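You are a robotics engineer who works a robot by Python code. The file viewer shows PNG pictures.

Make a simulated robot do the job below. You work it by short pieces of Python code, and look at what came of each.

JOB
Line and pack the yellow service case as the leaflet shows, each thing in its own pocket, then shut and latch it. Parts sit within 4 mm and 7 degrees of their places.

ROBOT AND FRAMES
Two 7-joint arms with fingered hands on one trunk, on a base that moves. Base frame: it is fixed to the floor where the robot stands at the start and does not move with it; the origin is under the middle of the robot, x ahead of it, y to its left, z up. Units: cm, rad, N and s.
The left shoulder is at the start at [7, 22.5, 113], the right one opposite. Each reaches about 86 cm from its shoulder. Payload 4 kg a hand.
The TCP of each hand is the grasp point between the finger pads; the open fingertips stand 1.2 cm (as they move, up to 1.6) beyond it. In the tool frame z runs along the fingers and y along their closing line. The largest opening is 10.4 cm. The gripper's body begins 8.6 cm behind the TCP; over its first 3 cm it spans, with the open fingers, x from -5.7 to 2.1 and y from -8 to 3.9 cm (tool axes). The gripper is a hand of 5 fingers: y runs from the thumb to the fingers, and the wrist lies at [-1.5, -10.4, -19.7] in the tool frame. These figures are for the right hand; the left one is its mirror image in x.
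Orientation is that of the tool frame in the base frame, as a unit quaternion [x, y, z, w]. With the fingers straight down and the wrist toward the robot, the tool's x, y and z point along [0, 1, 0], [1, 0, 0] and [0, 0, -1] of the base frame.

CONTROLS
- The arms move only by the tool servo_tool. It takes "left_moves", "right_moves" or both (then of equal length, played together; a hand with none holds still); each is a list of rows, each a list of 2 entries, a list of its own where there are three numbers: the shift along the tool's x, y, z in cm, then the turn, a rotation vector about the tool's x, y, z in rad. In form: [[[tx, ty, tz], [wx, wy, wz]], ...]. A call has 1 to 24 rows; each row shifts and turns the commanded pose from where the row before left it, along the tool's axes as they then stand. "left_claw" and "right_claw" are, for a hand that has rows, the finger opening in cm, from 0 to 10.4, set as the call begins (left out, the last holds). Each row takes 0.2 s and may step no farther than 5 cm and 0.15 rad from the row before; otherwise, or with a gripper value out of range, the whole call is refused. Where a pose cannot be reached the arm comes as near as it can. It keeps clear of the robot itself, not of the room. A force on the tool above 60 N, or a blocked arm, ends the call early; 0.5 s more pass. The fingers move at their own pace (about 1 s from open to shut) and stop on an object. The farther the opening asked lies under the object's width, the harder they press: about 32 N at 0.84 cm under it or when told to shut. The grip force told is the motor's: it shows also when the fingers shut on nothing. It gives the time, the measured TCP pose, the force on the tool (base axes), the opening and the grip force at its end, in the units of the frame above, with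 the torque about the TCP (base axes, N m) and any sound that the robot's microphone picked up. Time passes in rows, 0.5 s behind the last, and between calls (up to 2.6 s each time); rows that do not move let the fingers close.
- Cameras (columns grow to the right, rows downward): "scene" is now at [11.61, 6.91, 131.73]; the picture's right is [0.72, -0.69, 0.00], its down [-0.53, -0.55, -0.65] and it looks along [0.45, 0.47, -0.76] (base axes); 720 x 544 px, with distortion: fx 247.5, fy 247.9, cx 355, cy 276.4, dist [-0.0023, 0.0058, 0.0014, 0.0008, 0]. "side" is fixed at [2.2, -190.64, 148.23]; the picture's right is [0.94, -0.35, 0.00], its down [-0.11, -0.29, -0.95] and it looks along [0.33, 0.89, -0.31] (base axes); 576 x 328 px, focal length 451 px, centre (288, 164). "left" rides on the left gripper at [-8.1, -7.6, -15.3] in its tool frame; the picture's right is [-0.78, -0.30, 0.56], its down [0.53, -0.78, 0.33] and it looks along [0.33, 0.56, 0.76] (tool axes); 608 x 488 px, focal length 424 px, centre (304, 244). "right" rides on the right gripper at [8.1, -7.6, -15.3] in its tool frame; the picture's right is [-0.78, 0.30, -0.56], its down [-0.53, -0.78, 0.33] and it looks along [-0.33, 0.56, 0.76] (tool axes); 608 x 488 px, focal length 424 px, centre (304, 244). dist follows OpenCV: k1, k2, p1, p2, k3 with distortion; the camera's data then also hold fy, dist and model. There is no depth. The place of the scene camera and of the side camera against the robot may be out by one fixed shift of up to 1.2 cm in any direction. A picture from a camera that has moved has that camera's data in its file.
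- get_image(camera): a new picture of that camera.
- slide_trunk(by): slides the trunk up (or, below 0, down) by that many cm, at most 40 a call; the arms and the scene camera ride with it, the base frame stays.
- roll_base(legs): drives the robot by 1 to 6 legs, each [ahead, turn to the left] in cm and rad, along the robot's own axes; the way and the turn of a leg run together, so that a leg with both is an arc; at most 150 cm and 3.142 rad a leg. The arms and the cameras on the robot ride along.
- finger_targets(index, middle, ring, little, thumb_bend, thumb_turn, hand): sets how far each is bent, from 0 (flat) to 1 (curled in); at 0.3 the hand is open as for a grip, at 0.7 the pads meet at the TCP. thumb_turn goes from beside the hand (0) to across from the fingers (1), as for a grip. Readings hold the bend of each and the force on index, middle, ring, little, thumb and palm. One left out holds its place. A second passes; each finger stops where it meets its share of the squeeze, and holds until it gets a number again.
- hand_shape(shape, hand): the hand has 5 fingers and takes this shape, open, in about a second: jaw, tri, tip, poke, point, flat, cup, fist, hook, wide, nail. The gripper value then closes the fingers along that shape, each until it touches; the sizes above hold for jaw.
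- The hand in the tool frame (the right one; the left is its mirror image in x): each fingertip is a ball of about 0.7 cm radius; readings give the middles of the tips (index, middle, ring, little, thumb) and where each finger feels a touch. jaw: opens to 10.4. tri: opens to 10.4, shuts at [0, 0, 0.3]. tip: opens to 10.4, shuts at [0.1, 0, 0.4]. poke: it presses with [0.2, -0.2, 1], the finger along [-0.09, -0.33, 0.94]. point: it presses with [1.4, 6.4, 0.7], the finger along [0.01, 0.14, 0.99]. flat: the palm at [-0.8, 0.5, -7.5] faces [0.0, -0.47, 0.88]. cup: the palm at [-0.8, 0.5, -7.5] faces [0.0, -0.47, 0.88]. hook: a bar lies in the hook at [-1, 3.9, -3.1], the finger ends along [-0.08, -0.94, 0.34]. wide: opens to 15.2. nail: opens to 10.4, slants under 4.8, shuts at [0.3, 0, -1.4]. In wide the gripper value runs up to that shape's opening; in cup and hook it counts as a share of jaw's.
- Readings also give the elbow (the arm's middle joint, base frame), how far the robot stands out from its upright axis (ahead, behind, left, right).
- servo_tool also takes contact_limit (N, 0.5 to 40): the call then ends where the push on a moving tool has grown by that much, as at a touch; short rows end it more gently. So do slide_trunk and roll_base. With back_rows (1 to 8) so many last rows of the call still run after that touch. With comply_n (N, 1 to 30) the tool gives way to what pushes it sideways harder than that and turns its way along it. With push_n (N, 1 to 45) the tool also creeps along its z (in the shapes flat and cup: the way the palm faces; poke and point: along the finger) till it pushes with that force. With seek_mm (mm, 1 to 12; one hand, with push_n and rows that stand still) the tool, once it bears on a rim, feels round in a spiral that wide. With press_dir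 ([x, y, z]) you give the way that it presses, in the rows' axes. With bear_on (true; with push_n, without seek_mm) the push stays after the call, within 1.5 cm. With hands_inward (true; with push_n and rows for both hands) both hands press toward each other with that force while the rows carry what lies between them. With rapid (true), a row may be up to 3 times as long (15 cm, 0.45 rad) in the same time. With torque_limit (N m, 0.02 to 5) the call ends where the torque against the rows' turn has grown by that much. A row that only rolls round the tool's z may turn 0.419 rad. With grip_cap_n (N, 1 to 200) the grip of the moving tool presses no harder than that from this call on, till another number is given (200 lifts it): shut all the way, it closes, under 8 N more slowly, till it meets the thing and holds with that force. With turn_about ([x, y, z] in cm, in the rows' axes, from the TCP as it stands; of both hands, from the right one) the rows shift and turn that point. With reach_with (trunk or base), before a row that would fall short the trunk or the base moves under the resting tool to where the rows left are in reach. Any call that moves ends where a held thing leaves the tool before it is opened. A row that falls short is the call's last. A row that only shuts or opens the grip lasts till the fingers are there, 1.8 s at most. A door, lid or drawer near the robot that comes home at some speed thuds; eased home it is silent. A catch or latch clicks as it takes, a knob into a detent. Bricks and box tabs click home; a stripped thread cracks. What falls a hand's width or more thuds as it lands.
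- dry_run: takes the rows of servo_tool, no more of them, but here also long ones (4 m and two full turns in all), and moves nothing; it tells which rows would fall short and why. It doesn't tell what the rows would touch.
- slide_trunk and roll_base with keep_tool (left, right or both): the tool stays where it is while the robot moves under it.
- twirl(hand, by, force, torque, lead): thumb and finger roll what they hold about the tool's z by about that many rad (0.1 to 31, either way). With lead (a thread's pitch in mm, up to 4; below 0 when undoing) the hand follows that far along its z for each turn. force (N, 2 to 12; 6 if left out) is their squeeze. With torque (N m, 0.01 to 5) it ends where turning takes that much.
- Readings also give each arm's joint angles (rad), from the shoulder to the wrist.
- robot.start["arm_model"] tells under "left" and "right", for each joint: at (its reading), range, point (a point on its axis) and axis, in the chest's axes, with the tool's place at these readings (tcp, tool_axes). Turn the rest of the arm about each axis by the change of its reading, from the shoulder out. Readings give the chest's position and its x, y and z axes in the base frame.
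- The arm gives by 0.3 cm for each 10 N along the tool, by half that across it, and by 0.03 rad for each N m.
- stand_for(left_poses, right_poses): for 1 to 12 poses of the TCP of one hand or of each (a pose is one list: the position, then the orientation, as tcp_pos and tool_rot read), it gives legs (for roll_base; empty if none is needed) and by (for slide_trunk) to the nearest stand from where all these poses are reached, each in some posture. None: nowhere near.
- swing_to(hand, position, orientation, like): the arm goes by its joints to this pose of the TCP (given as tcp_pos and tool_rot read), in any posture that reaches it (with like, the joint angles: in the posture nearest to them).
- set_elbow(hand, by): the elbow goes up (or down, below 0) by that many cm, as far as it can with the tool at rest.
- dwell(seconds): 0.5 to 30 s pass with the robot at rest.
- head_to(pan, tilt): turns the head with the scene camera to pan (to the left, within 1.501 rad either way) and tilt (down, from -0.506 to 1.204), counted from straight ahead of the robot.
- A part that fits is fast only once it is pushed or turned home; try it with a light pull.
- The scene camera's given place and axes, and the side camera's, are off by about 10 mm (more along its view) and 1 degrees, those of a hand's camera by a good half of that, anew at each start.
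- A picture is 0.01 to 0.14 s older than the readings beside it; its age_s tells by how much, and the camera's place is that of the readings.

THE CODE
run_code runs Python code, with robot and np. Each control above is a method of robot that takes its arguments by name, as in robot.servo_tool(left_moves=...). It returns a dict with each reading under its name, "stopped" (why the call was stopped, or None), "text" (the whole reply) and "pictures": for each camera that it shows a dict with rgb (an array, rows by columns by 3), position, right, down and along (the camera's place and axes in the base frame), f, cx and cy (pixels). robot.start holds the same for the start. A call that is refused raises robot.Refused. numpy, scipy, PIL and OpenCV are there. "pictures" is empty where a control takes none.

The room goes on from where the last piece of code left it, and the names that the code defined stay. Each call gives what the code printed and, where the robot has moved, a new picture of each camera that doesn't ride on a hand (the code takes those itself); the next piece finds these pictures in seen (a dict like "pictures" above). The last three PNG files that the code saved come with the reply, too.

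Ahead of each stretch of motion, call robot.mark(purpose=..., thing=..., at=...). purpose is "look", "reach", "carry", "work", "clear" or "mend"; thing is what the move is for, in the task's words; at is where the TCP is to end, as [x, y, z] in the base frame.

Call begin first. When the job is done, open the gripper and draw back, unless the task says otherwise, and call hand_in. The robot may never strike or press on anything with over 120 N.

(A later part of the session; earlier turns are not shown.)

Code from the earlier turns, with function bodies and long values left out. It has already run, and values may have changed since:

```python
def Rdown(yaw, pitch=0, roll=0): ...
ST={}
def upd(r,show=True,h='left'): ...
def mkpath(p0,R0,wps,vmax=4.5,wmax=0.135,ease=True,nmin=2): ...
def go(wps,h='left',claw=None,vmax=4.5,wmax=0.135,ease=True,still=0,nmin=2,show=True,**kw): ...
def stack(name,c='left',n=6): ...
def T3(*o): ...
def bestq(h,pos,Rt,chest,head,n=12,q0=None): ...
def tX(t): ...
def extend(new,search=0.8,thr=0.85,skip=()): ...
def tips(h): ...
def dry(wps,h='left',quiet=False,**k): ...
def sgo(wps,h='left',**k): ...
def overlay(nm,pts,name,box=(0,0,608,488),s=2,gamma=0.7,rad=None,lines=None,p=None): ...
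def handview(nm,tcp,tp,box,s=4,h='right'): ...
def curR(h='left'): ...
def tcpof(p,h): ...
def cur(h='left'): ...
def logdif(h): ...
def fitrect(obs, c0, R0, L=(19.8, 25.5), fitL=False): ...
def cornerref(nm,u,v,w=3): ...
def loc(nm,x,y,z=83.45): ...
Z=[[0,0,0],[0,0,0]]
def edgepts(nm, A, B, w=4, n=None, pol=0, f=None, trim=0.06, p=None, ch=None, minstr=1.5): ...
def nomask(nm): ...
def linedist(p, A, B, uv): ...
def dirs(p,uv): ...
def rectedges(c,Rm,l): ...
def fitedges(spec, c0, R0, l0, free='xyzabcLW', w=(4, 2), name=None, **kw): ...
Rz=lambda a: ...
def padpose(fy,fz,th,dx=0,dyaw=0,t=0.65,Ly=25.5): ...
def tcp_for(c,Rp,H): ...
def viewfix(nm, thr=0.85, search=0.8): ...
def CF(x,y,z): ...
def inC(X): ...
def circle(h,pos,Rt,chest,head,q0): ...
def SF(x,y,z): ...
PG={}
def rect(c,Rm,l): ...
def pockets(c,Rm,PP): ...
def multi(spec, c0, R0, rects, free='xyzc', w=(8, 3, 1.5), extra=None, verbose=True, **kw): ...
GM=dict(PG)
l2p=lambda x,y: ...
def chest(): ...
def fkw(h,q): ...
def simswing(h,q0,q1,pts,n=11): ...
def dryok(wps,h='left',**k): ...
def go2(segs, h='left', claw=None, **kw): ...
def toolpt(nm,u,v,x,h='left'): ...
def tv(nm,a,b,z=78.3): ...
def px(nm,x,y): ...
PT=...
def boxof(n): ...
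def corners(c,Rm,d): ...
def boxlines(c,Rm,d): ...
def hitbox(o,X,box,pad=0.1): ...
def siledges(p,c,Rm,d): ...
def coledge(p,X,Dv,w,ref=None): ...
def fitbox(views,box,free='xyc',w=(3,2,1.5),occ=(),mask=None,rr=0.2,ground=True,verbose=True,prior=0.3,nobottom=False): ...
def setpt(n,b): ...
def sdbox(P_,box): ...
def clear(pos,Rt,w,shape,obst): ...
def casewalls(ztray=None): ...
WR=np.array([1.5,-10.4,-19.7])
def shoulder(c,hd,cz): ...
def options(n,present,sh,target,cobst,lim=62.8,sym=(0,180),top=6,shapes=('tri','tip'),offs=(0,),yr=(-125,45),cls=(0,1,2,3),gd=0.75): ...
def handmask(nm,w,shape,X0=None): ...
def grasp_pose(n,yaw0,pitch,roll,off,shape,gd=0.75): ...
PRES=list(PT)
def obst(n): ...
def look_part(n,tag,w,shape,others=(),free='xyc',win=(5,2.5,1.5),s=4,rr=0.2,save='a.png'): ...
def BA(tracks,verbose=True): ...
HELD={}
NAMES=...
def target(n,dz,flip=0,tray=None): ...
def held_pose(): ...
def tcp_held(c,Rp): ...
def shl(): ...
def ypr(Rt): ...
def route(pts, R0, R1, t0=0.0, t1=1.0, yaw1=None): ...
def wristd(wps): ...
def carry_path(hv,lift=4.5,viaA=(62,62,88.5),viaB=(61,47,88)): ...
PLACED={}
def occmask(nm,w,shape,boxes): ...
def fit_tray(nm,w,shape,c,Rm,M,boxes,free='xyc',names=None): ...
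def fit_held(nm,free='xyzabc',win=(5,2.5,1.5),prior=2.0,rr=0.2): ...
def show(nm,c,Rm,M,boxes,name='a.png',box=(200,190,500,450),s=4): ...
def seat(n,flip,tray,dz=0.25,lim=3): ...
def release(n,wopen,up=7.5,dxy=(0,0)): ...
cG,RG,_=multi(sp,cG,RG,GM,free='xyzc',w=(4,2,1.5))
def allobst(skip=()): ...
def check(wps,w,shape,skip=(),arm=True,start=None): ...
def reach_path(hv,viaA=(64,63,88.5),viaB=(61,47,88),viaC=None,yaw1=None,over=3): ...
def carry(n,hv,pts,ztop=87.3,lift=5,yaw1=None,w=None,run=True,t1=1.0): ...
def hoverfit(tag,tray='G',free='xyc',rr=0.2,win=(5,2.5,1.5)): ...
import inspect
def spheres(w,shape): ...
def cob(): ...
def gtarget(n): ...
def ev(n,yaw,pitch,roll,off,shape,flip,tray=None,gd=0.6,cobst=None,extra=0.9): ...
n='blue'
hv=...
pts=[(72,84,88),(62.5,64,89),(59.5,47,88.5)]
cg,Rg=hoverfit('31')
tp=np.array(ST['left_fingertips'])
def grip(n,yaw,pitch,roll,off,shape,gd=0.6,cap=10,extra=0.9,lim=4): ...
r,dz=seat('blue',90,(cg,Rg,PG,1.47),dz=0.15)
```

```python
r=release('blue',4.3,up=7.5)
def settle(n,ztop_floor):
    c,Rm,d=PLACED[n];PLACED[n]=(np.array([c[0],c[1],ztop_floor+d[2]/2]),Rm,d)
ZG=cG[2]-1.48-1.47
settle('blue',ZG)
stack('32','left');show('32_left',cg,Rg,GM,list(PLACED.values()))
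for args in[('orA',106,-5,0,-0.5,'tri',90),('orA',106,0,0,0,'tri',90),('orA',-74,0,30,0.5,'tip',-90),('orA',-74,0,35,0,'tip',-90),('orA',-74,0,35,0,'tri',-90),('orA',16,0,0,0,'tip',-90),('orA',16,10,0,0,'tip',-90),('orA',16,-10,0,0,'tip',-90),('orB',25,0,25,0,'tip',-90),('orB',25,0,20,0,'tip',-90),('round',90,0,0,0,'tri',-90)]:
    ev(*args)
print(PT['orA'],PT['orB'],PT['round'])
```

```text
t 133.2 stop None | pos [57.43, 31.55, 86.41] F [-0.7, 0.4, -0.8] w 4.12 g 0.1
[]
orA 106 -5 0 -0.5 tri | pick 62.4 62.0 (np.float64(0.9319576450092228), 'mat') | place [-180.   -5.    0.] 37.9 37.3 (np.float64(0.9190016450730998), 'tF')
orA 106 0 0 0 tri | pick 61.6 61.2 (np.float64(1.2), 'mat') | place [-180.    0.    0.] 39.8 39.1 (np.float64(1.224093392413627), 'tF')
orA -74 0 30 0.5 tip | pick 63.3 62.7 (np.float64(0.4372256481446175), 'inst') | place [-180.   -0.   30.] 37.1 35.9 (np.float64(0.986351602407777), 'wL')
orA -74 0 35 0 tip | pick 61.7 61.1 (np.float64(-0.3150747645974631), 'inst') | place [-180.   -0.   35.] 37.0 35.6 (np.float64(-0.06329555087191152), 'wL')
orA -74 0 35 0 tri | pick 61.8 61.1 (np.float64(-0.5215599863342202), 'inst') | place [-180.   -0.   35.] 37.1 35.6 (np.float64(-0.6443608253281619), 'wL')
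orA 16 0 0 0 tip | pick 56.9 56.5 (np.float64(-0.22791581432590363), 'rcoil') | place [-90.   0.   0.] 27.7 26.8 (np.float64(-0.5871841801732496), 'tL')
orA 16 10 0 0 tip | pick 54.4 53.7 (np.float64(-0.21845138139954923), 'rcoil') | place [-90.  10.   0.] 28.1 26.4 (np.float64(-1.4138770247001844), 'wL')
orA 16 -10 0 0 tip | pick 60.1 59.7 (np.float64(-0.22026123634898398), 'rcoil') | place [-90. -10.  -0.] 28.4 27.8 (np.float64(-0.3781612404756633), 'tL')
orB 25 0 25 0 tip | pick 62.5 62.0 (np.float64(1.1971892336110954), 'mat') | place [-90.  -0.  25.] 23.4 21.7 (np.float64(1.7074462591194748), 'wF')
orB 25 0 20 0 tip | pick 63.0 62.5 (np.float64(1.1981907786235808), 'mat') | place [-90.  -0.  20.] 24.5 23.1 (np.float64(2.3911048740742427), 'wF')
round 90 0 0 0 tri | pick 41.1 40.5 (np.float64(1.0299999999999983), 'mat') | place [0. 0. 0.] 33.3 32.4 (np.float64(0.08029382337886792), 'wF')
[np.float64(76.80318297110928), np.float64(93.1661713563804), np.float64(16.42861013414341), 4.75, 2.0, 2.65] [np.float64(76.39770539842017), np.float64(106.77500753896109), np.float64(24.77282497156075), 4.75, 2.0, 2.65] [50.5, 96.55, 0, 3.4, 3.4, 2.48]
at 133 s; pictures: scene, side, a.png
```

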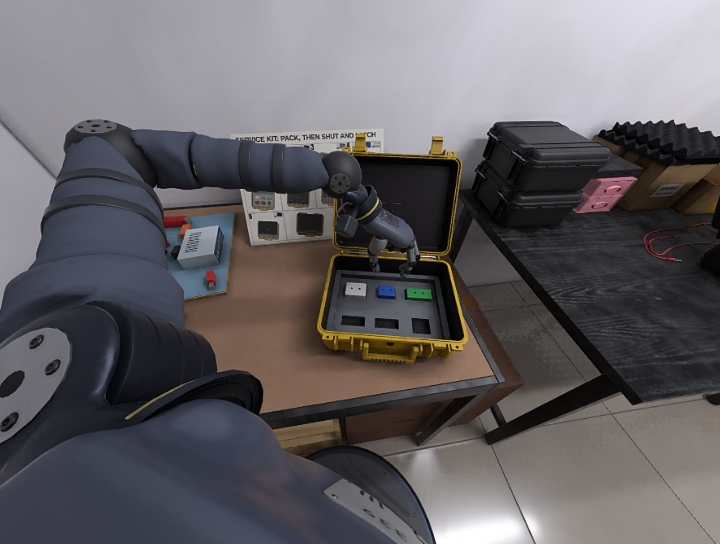

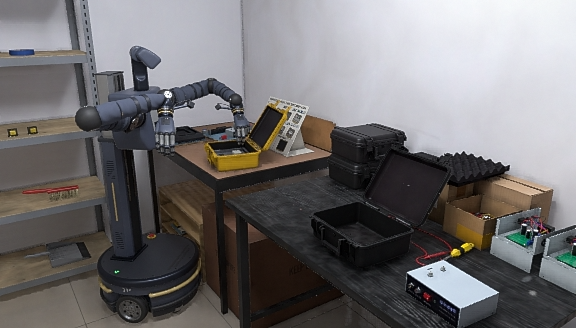

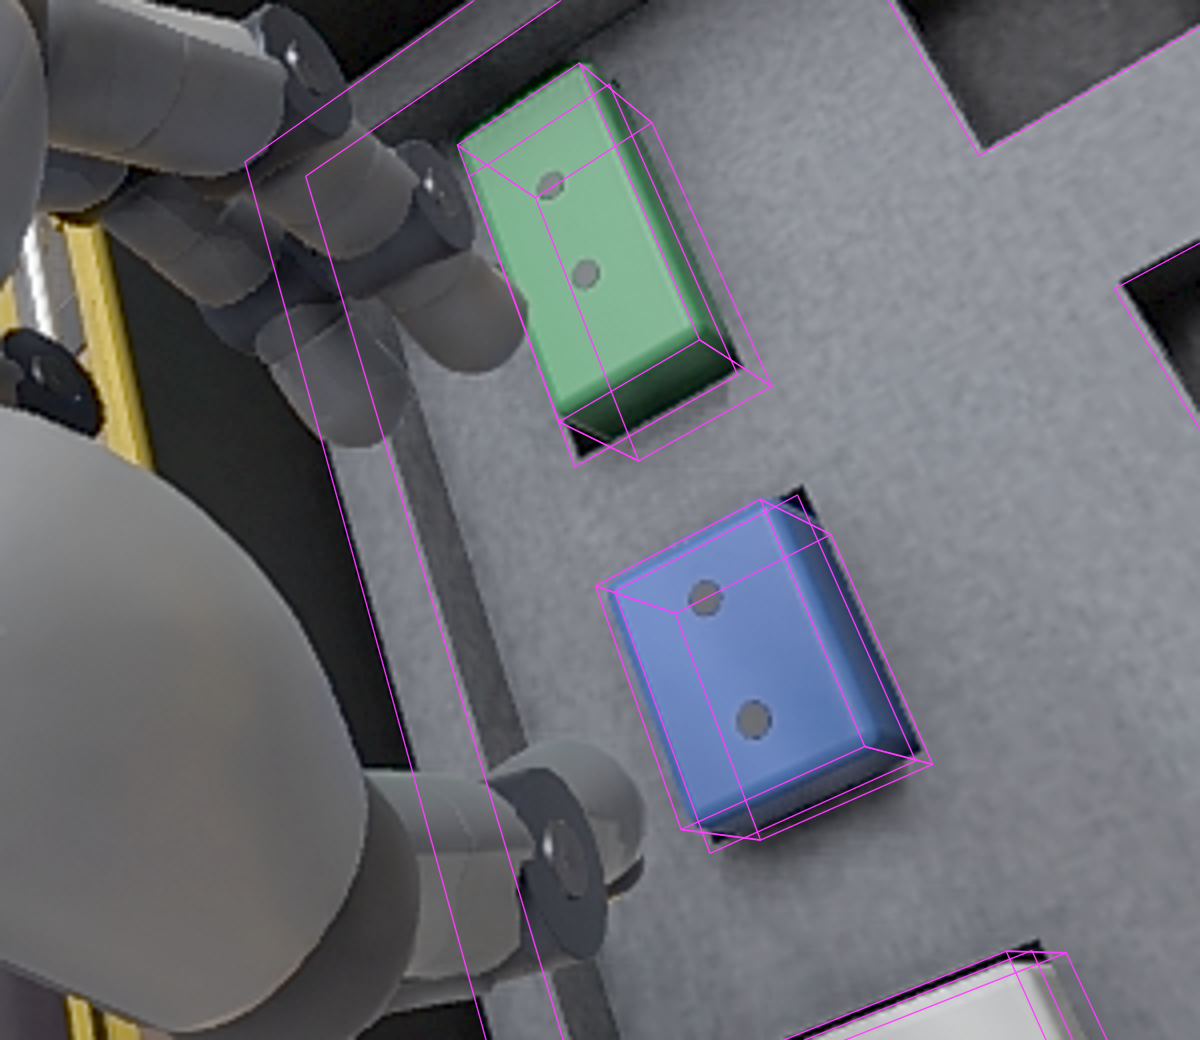

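```python
n='orA';G=(106,0,0,-0.4,'tri')
a,b=ev(n,*G,-90)
g,Rt,wd=grasp_pose(n,*G,0.6);hv=(g+[0,0,4.5],Rt)
wps=reach_path(hv,viaA=(62.5,64,89),viaB=(59,46,88.5),viaC=(71,85,88),yaw1=106)
check(wps,wd+0.9,'tri');print([ (w[0].round(1).tolist(),ypr(w[1]).round().tolist()) for w in wps]);print(dry(wps,'left'))
ch,hd=chest()
for up in(12,15,18):
  for z in(0,7):
    q,e,mg,pt=bestq('left',b[0]+[0,0,z],b[1],ch+[0,0,up],hd,q0=np.array([1.695,1.171,-2.037,2.416,0.654,-1.353,2.007]));print(up,z,q,round(e,2),round(mg,2),pt[3],np.linalg.norm(pt[5]-pt[1]))
```

```text
orA 106 0 0 -0.4 tri | pick 62.0 61.6 (np.float64(1.2), 'mat') | place [0. 0. 0.] 21.7 20.5 (np.float64(0.25328277265935384), 'wF')
wrist (np.float64(30.0), np.float64(61.6), 29) | nearest [(3.29, 'orA', '100%'), (3.4, 'wL', '10%'), (3.47, 'inst', '100%'), (3.62, 'rcoil', '100%'), (4.24, 'lid', '17%')]
[([59.0, 46.0, 88.5], [-68.0, 0.0, 0.0]), ([62.5, 64.0, 89.0], [-4.0, 0.0, 0.0]), ([71.0, 85.0, 88.0], [75.0, 0.0, 0.0]), ([75.7, 92.3, 85.8], [106.0, 0.0, 0.0]), ([77.2, 93.3, 82.8], [106.0, 0.0, 0.0])]
5 rows: every row is in reach
True
12 0 [ 1.26  0.84 -2.09  2.36  0.36 -1.66  2.29] 0.0 0.15 [ 54.94  63.58 109.87] 28.108493929511813
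12 7 [ 1.56  0.84 -2.15  2.5   0.6  -1.69  2.33] 0.08 0.01 [ 56.12  62.89 116.42] 23.937608561404687
15 0 [ 1.15  0.83 -2.05  2.29  0.28 -1.63  2.27] 0.0 0.23 [ 54.11  63.86 110.43] 30.249248355942864
15 7 [ 1.43  0.84 -2.13  2.45  0.49 -1.68  2.32] 0.0 0.06 [ 55.78  63.16 116.5 ] 25.524863510509277
18 0 [ 1.05  0.82 -2.02  2.2   0.21 -1.59  2.26] 0.0 0.31 [ 53.18  64.05 111.21] 32.526131684641
18 7 [ 1.3   0.84 -2.1   2.38  0.39 -1.67  2.3 ] 0.0 0.13 [ 55.18  63.47 116.74] 27.430727643176652
at 133 s; pictures: scene, side
```

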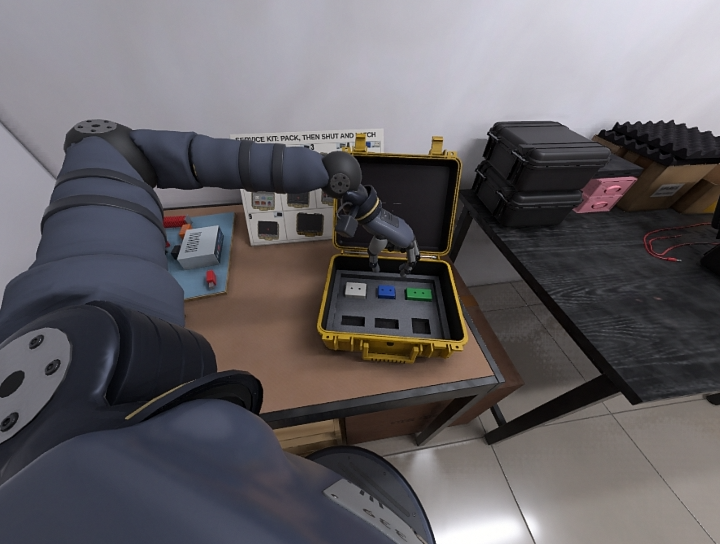

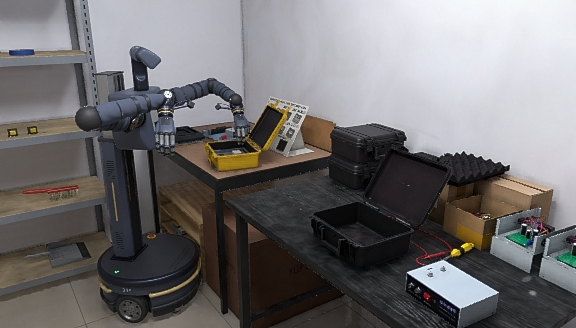

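```python
G=(106,-5,0,-0.4,'tri')
a,b=ev(n,*G,-90)
g,Rt,wd=grasp_pose(n,*G,0.6);hv=(g+[0,0,4.5],Rt)
wps=reach_path(hv,viaA=(62.5,64,89),viaB=(59,46,88.5),viaC=(71,85,88),yaw1=106)
check(wps,wd+0.9,'tri')
robot.mark(purpose="reach",thing=NAMES[n],at=g.tolist())
r=sgo(wps,claw=wd+1.1)
look_part(n,'33',wd+1.1,'tri')
```

```text
orA 106 -5 0 -0.4 tri | pick 62.3 61.9 (np.float64(0.9319576450092228), 'mat') | place [ 0. -5.  0.] 22.7 21.8 (np.float64(0.795867197800803), 'wL')
wrist (np.float64(30.5), np.float64(61.9), 29) | nearest [(3.04, 'orA', '100%'), (3.36, 'rcoil', '100%'), (3.42, 'wL', '10%'), (3.49, 'inst', '100%'), (4.23, 'lid', '17%')]
t 138.5 stop None | pos [71.7, 86.72, 87.74] F [0.7, -0.7, -0.4] w 2.98 g 0.0
t 140.0 stop None | pos [77.12, 93.64, 82.6] F [0.1, -1.3, 0.7] w 2.98 g 0.1
   err [ 0.02  0.21 -0.12] [0.04 0.21 0.25] q [ 1.75  1.32 -2.03  0.63  1.27 -1.51  1.72] elb [48.55, 76.82, 106.81] chest z 105.91
  c [76.56 93.08 77.25] ypr [14.76  0.    0.  ] d [4.75 2.   2.65] n 32 med 0.45
orA moved by [-0.25 -0.08 -1.67]
at 140 s; pictures: scene, side, a.png
```

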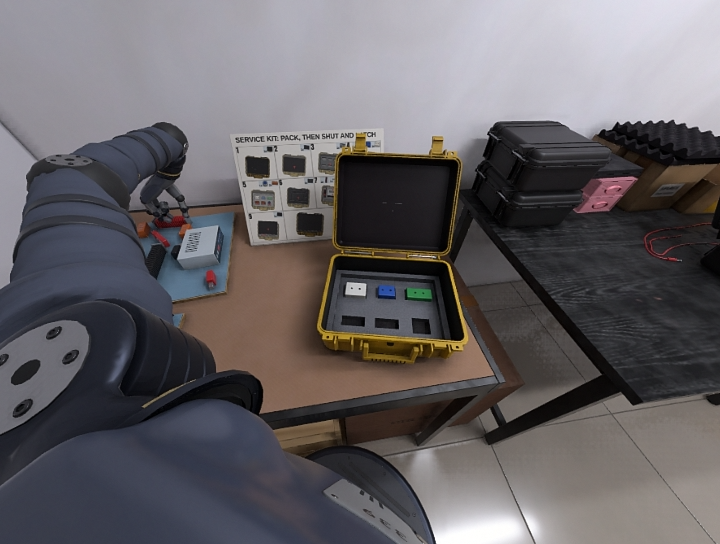

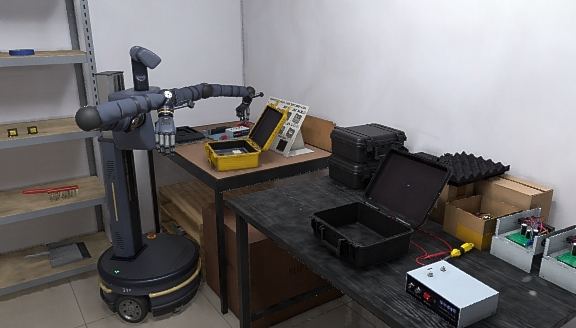

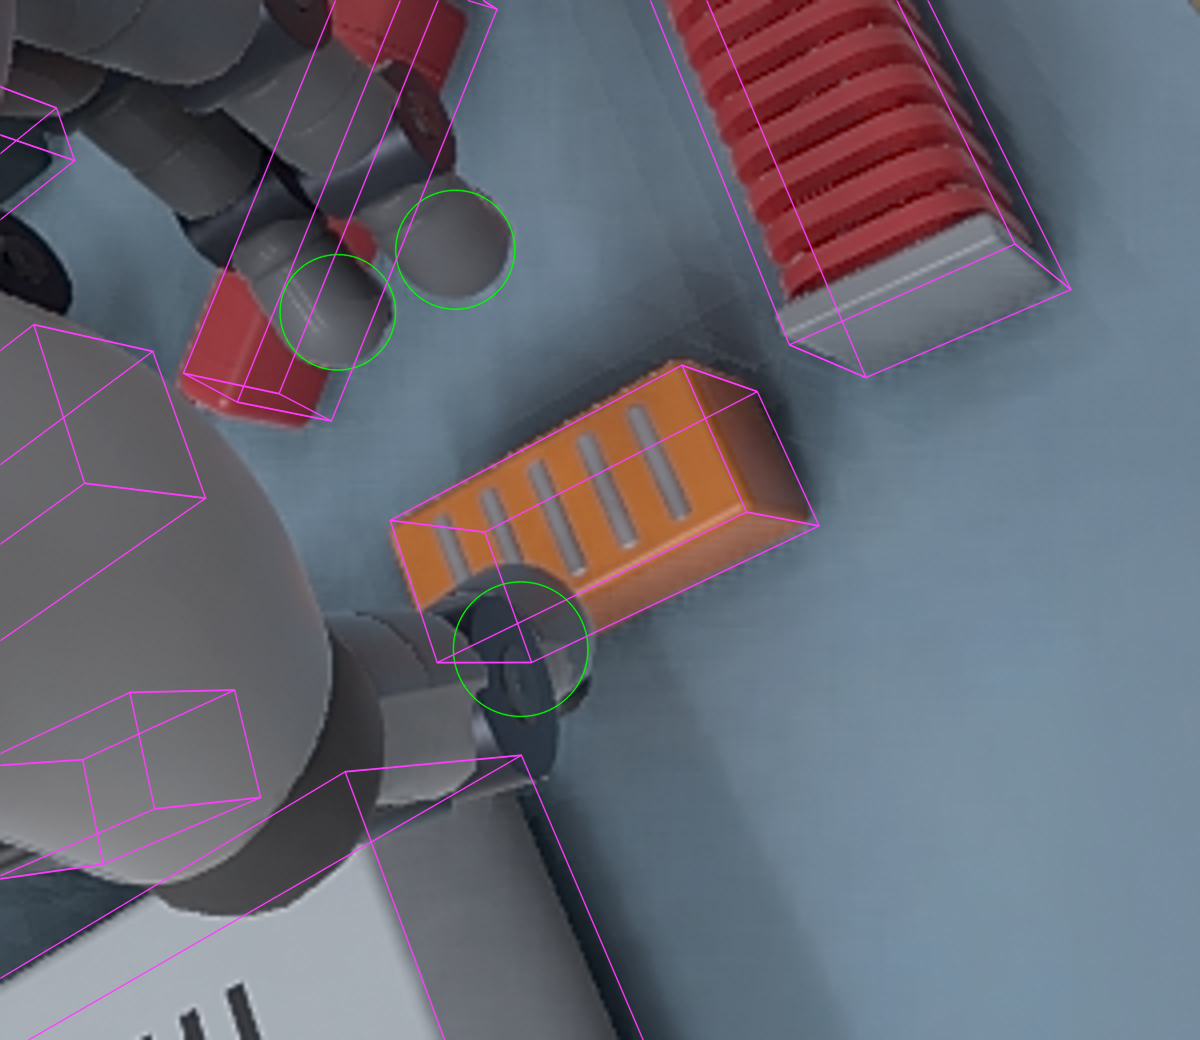

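```python
ok=grip(n,*G,gd=0.5,extra=1.1);print(ok)
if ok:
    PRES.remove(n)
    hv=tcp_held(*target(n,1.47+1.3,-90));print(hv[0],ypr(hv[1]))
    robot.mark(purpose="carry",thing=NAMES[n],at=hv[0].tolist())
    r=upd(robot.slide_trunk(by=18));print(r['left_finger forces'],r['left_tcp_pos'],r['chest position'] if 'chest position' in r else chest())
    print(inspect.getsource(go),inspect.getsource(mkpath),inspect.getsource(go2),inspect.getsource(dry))
```

```text
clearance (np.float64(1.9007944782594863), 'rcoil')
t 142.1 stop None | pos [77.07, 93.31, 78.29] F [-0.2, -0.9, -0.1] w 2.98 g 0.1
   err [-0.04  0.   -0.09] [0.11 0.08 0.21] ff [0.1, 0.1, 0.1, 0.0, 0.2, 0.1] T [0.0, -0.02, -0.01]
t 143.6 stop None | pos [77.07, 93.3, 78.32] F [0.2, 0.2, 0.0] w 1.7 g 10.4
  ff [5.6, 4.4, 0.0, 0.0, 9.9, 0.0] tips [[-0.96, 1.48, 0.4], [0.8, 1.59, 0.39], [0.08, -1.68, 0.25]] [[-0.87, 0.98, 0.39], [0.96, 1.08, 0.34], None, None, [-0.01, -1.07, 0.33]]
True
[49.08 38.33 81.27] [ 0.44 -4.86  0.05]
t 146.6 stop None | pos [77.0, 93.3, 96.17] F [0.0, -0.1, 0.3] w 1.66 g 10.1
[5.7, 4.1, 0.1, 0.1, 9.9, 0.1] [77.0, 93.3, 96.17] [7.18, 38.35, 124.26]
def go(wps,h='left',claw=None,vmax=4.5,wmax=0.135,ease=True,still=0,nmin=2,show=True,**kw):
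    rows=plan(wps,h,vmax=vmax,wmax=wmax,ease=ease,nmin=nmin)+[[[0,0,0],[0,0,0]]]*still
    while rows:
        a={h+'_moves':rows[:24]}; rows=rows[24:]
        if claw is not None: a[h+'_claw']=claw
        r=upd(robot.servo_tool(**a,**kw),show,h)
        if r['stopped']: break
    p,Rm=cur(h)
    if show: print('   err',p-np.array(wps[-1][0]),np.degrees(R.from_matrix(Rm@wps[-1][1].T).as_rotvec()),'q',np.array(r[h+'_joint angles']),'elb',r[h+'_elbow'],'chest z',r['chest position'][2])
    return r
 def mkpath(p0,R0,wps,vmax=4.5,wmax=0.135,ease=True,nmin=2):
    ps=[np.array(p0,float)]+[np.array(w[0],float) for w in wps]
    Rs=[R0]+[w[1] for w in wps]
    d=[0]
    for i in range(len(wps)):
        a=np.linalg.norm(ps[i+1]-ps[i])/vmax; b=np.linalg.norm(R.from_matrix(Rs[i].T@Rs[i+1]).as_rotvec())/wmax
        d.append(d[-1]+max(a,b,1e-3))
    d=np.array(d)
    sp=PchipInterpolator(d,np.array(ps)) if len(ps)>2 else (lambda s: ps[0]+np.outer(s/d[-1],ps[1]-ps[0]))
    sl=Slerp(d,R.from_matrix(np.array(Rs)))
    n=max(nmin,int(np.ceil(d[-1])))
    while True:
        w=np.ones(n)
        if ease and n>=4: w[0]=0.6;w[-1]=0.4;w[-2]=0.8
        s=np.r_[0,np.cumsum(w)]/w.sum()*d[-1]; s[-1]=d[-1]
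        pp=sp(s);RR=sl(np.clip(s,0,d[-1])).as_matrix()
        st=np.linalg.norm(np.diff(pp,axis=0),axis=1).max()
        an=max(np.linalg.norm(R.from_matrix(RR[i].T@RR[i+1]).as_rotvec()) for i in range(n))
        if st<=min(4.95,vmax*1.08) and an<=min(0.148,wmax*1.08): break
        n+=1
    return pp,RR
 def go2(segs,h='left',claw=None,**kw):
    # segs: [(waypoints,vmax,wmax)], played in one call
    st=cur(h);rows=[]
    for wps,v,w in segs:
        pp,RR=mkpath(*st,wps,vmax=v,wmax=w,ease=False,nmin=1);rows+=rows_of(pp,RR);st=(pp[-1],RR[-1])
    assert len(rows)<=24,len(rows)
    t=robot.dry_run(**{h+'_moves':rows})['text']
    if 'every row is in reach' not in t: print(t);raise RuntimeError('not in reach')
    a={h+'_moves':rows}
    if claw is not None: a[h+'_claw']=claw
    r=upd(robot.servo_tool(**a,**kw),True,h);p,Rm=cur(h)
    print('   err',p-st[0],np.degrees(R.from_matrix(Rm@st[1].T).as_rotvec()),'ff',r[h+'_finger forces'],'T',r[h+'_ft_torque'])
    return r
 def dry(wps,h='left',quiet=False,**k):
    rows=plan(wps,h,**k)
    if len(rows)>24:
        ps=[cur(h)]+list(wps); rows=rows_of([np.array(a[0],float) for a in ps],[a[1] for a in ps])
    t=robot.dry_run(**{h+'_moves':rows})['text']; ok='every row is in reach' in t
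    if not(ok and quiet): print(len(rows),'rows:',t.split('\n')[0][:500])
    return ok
at 147 s; pictures: scene, side
```

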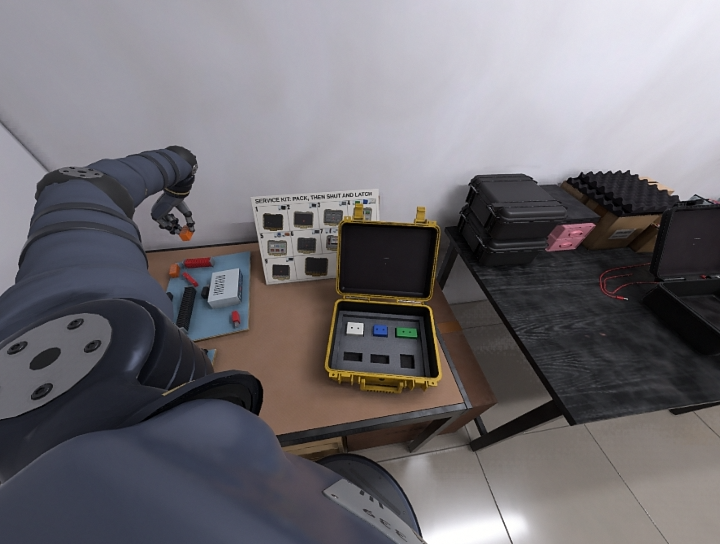

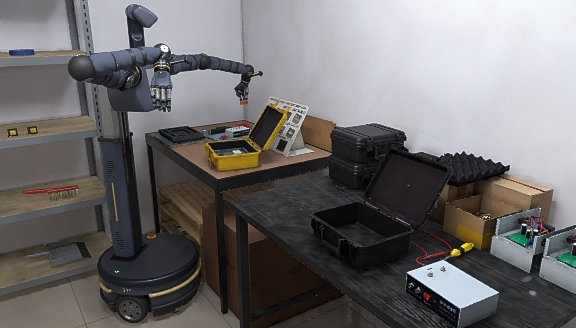

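```python
def carry2(n,hv,pts,yaw1=None,run=True,t1=1.0,t0=0.0,vmax=4.7):
    p,Rt=cur('left')
    a0=ypr(Rt);a1=ypr(hv[1])
    if yaw1 is not None: a1[0]+=360*np.round((yaw1-a1[0])/360)
    P_=[p]+[np.array(x,float) for x in pts];s=np.r_[0,np.cumsum([np.linalg.norm(b-a) for a,b in zip(P_[:-1],P_[1:])])];s/=s[-1]
    wps=[(x,Rdown(*(a0+np.clip((u-t0)/(t1-t0),0,1)*(a1-a0)))) for x,u in zip(P_[1:],s[1:])]+[hv]
    check(wps,HELD['wd'],HELD['shape'],skip=('table',))
    if not dry(wps,'left',vmax=vmax): raise RuntimeError('reach')
    if not run: return wps
    robot.mark(purpose="carry",thing=NAMES[n],at=hv[0].tolist())
    r=go(wps,vmax=vmax);print(r['left_finger forces']);return r
pts=[(68,80,94),(59,60,90.5),(53,44,87.6),(49.6,38.7,85)]
wps=carry2(n,hv,pts,yaw1=0,run=False)
```

```text
wrist (np.float64(27.6), np.float64(61.4), 17) | nearest [(0.91, 'wL', '86%'), (1.55, 'tL', '100%'), (2.21, 'wF', '100%'), (2.74, 'tF', '100%'), (4.3, 'p_white', '100%')]
17 rows: every row is in reach
at 147 s; pictures: scene, side
```

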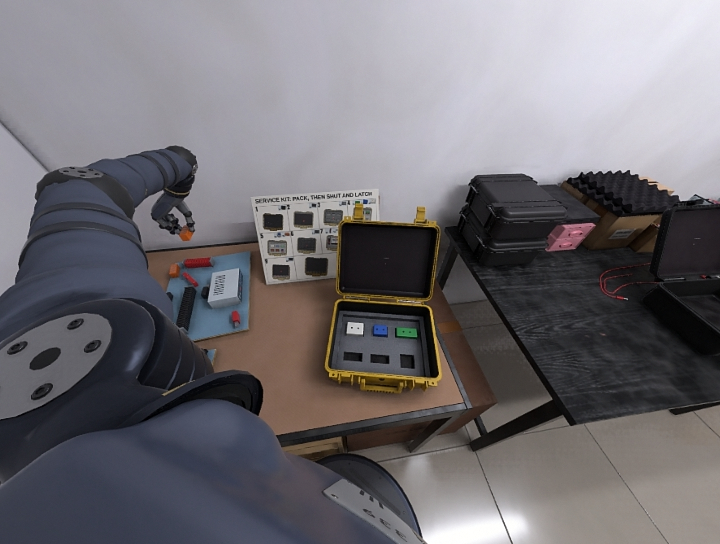

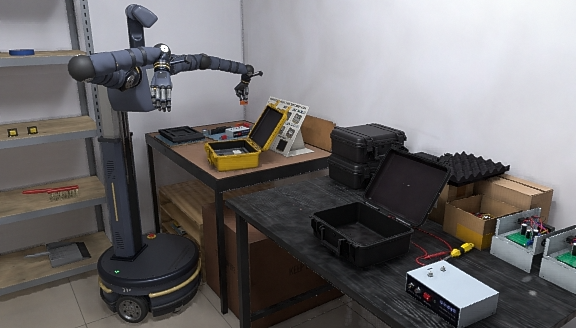

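```python
pts=[(68,80,94),(59,60,91),(52.5,44,88.8),(49.4,38.5,86.8)]
r=carry2(n,hv,pts,yaw1=0)
cg,Rg=hoverfit('34')
```

```text
wrist (np.float64(26.6), np.float64(61.4), 17) | nearest [(1.55, 'tL', '100%'), (1.99, 'wL', '100%'), (2.21, 'wF', '100%'), (2.74, 'tF', '100%'), (4.3, 'p_white', '100%')]
16 rows: every row is in reach
t 150.4 stop None | pos [48.89, 38.52, 81.32] F [-0.6, 0.4, 0.2] w 1.62 g 10.3
   err [-0.16  0.12 -0.01] [-0.16 -0.23 -0.4 ] q [ 1.28  0.82 -2.17  2.26  0.39 -1.5   2.32] elb [55.06, 63.13, 116.54] chest z 124.14
[5.8, 3.8, 0.1, 0.1, 9.6, 0.0]
  c [48.88 38.67 80.27] ypr [-92.68   0.23  -0.16] d [4.75 2.   2.65] n 19 med 0.28
held shift [ 0.   -0.14  0.  ] rot [ 0.    0.   -2.55]
tray shift [0.15 0.11 0.  ] yaw -0.28
at 150 s; pictures: scene, side, a.png
```

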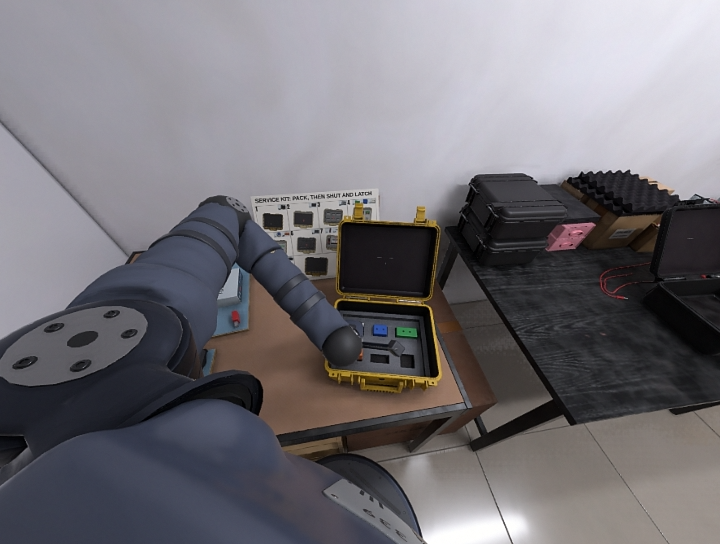

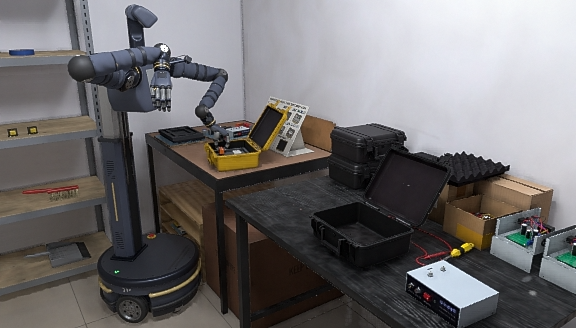

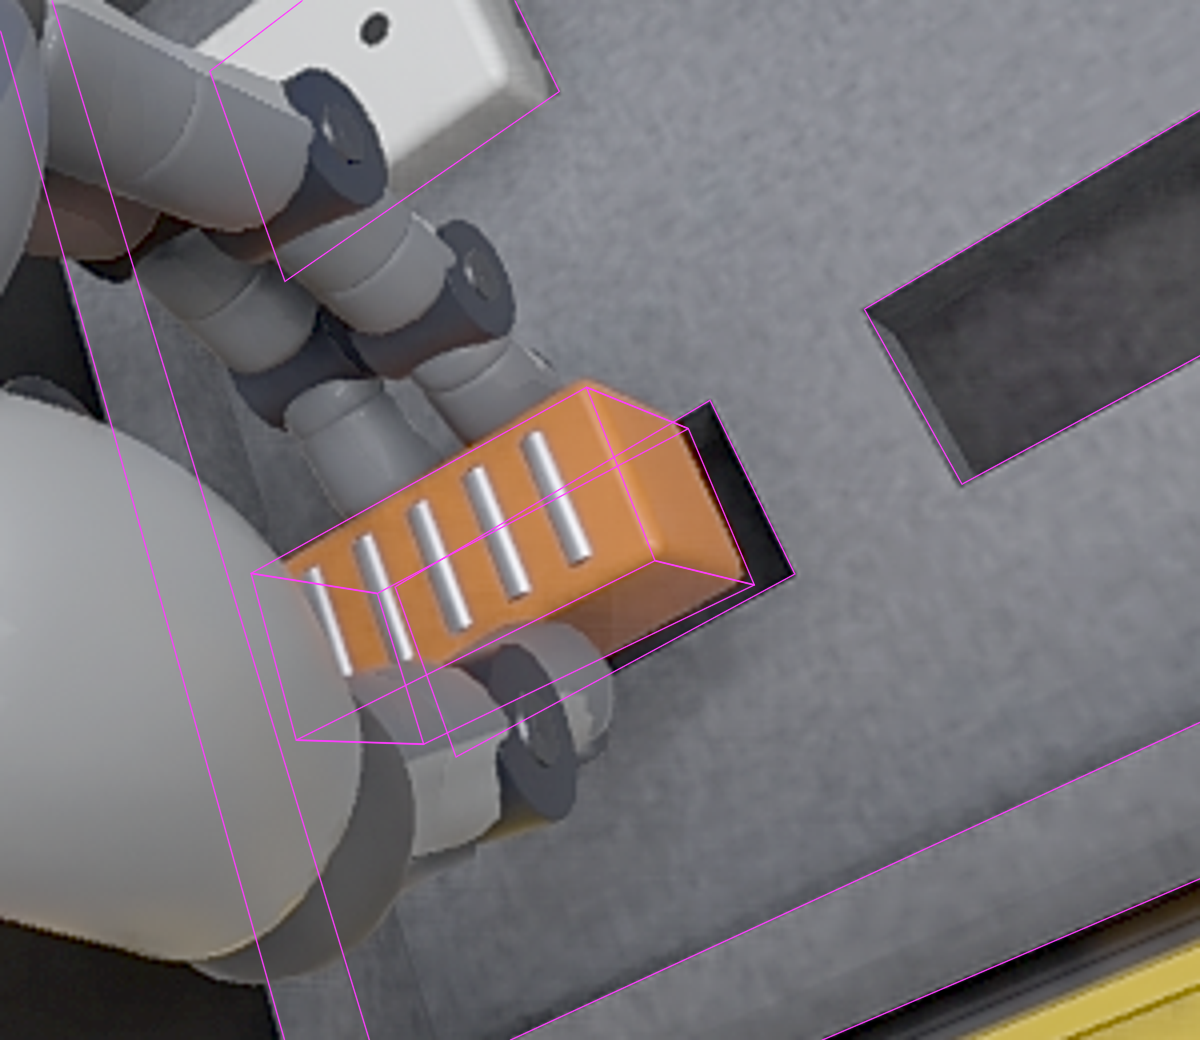

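```python
HELD['t'][1]+=0.05
r,dz=seat('orA',-90,(cg,Rg,PG,1.47),dz=0.3)
print(r['left_touch'])
stack('35','left');show('35_left',cg,Rg,GM,[held_pose()])
```

```text
tips above plate [0.63 0.77 1.01]
t 152.7 stop None | pos [49.43, 38.61, 78.87] F [0.4, 0.2, 0.7] w 1.67 g 10.3
   err [0.08 0.06 0.09] [-0.13 -0.11  0.32] ff [6.6, 4.1, 0.0, 0.1, 10.0, 0.1] T [0.01, -0.02, 0.01]
part vs seat [0.08 0.06 0.39] [-0.13 -0.11  0.32]
[[-0.97, 1.13, 0.5], [0.87, 1.1, 0.4], None, None, [-0.1, -1.13, 0.29]]
at 153 s; pictures: scene, side, a.png
```

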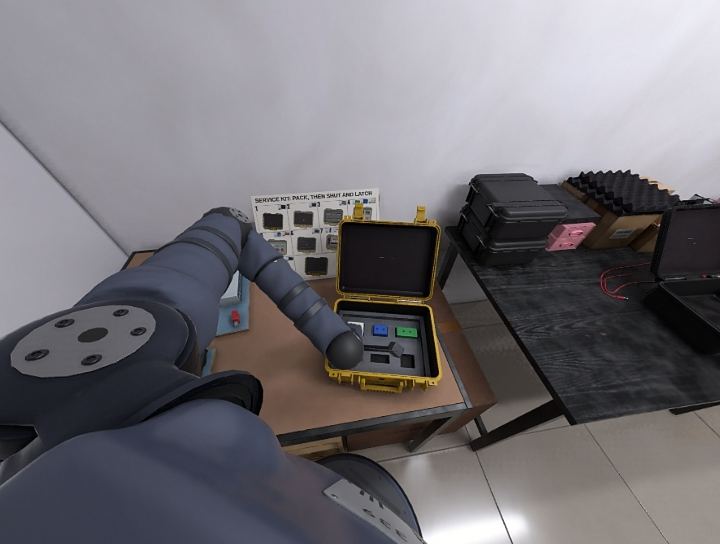

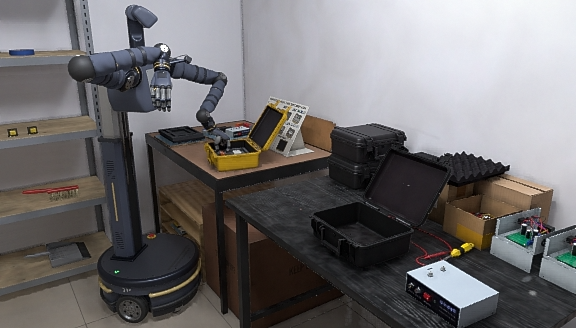

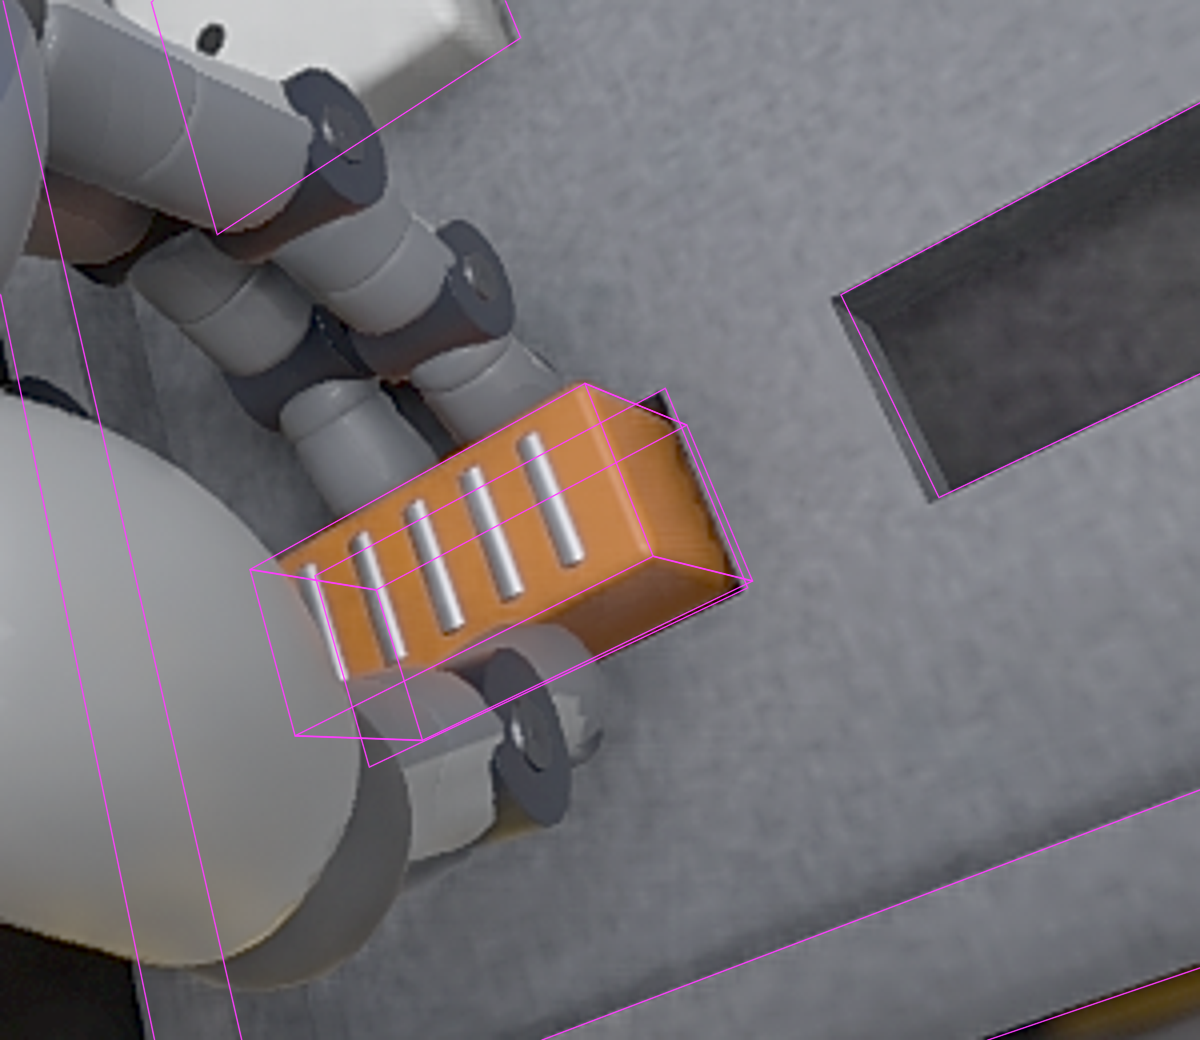

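```python
r=release('orA',2.6,up=7.8,dxy=(0.5,0));settle('orA',ZG)
stack('36','left');show('36_left',cg,Rg,GM,list(PLACED.values()))
n='orB'
ch,hd=chest()
for G in[(25,0,20,0,'tip'),(25,0,25,0,'tip'),(25,5,20,0,'tip'),(25,5,15,0,'tip'),(25,8,10,0,'tip')]:
    g,Rt,wd=grasp_pose(n,*G,0.55)
    print(G,[round(np.linalg.norm(g+Rt@WR-shl()+[0,0,k]),1) for k in(18,20,22)]); a,b=ev(n,*G,-90)
```

```text
t 154.8 stop None | pos [49.89, 38.64, 86.72] F [0.5, 0.5, 0.1] w 2.48 g 0.1
[]
(25, 0, 20, 0, 'tip') [np.float64(62.9), np.float64(62.7), np.float64(62.5)]
orB 25 0 20 0 tip | pick 67.8 66.1 (np.float64(1.1981907786235808), 'mat') | place [-90.  -0.  20.] 34.9 29.4 (np.float64(0.7078544541437075), 'orA')
(25, 0, 25, 0, 'tip') [np.float64(62.5), np.float64(62.2), np.float64(62.0)]
orB 25 0 25 0 tip | pick 67.5 65.8 (np.float64(1.1971892336110954), 'mat') | place [-90.  -0.  25.] 34.5 28.7 (np.float64(0.6802070517176491), 'orA')
(25, 5, 20, 0, 'tip') [np.float64(61.5), np.float64(61.3), np.float64(61.0)]
orB 25 5 20 0 tip | pick 66.8 65.1 (np.float64(0.6402867506148737), 'mat') | place [-90.   5.  20.] 35.3 29.5 (np.float64(0.346234526410647), 'orA')
(25, 5, 15, 0, 'tip') [np.float64(62.0), np.float64(61.8), np.float64(61.5)]
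orB 25 5 15 0 tip | pick 67.2 65.5 (np.float64(0.6410707520219574), 'mat') | place [-90.   5.  15.] 36.0 30.4 (np.float64(0.3539741835587382), 'orA')
(25, 8, 10, 0, 'tip') [np.float64(61.8), np.float64(61.5), np.float64(61.3)]
orB 25 8 10 0 tip | pick 67.1 65.4 (np.float64(0.3085488640053), 'mat') | place [-90.   8.  10.] 37.1 31.6 (np.float64(0.07291216161403735), 'orA')
at 155 s; pictures: scene, side, a.png
```

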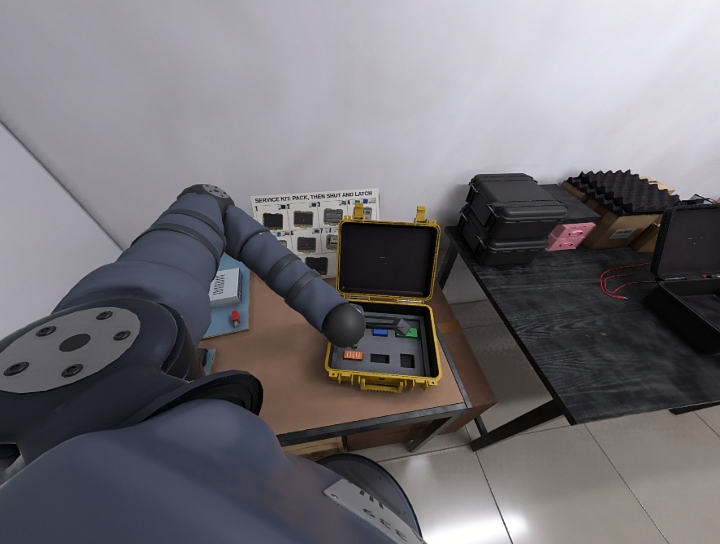

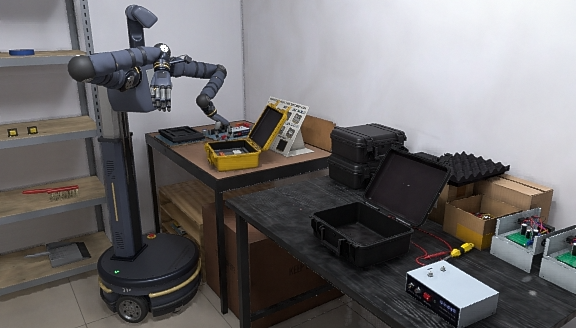

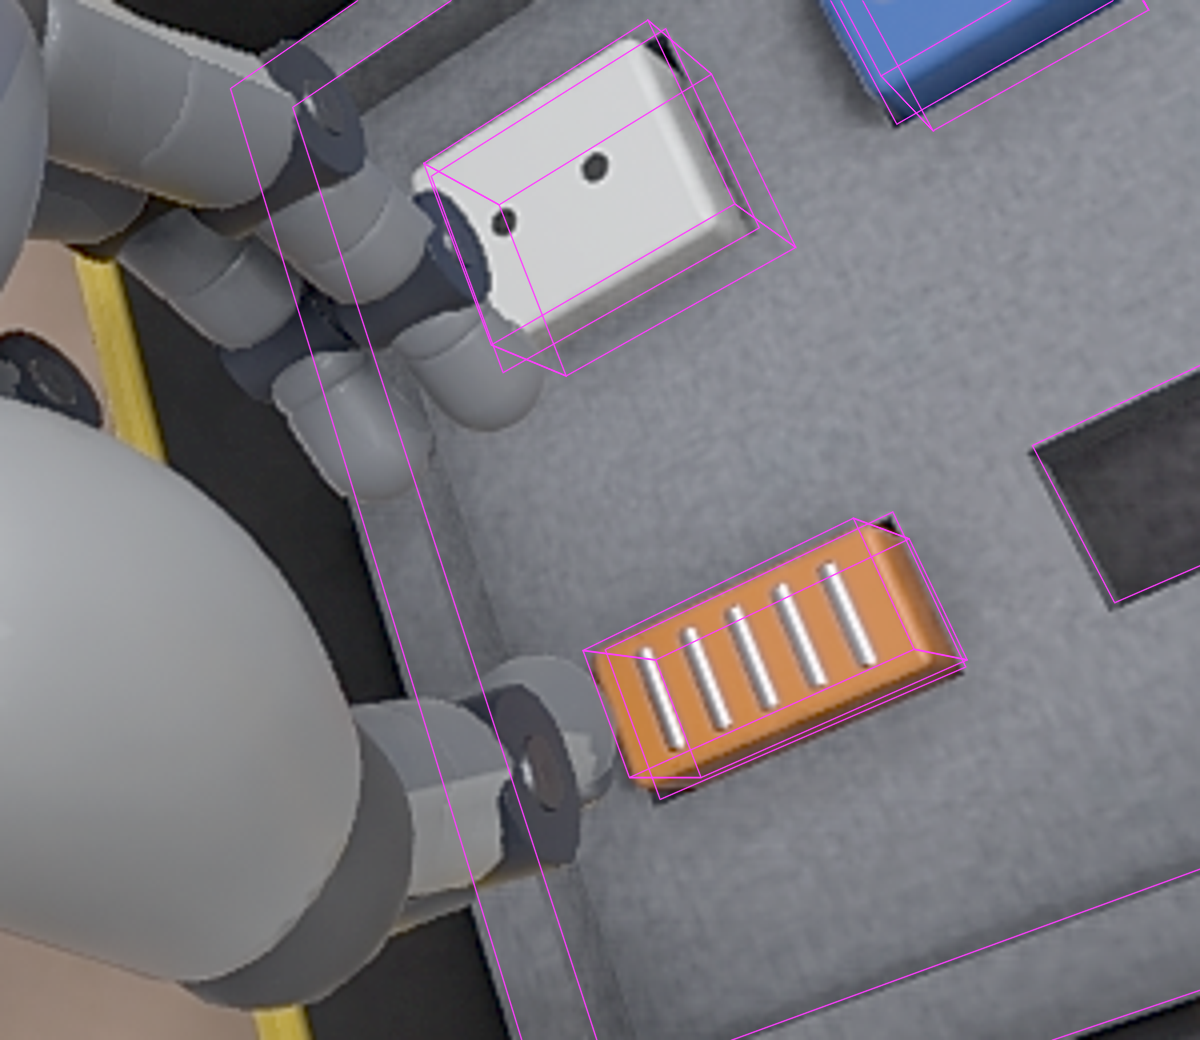

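```python
G=(25,0,22,0,'tip')
g,Rt,wd=grasp_pose(n,*G,0.55);hv=(g+[0,0,4.5+18],Rt)
p,R0=cur('left')
wps=route([p,(54,46,89),(62,68,95),(72,95,100),hv[0]],R0,Rt,t0=0.3)
check(wps,10.4,'tip');assert dry(wps)
robot.mark(purpose="reach",thing=NAMES[n],at=g.tolist())
r=upd(robot.hand_shape(shape='tip',hand='left'))
r=sgo(wps,claw=wd+1.0)
r=upd(robot.slide_trunk(by=-18))
look_part(n,'37',wd+1.0,'tip');print(r['left_fingertips'],cur('left')[0]-g)
```

```text
wrist (np.float64(26.7), np.float64(62.2), 17) | nearest [(2.67, 'wF', '0%'), (3.11, 'wL', '7%'), (5.0, 'wB', '10%'), (5.27, 'lid', '13%'), (6.29, 'p_white', '0%')]
17 rows: every row is in reach
t 155.7 stop None | pos [49.91, 38.63, 86.67] F [0.1, 1.0, 0.1] w 10.39 g 0.0
t 159.9 stop None | pos [76.81, 106.56, 100.88] F [-0.1, 0.4, 0.8] w 5.65 g 0.0
   err [ 0.26 -0.03  0.03] [-0.04  0.08 -0.08] q [ 1.58  1.55 -1.84  0.59  1.37 -0.79  0.05] elb [42.86, 81.67, 123.66] chest z 124.22
t 162.6 stop None | pos [76.84, 106.6, 82.88] F [0.0, 0.0, 0.6] w 5.65 g 0.0
  c [ 76.29 106.74  77.25] ypr [24.53  0.    0.  ] d [4.75 2.   2.65] n 45 med 0.37
orB moved by [-0.1  -0.03 -0.24]
[[-0.01, 3.58, 0.45], [0.94, -0.44, -4.68], [2.52, -0.69, -5.46], [3.69, -0.75, -6.17], [0.03, -3.69, 0.32]] [ 0.23 -0.01  4.44]
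at 163 s; pictures: scene, side, a.png
```

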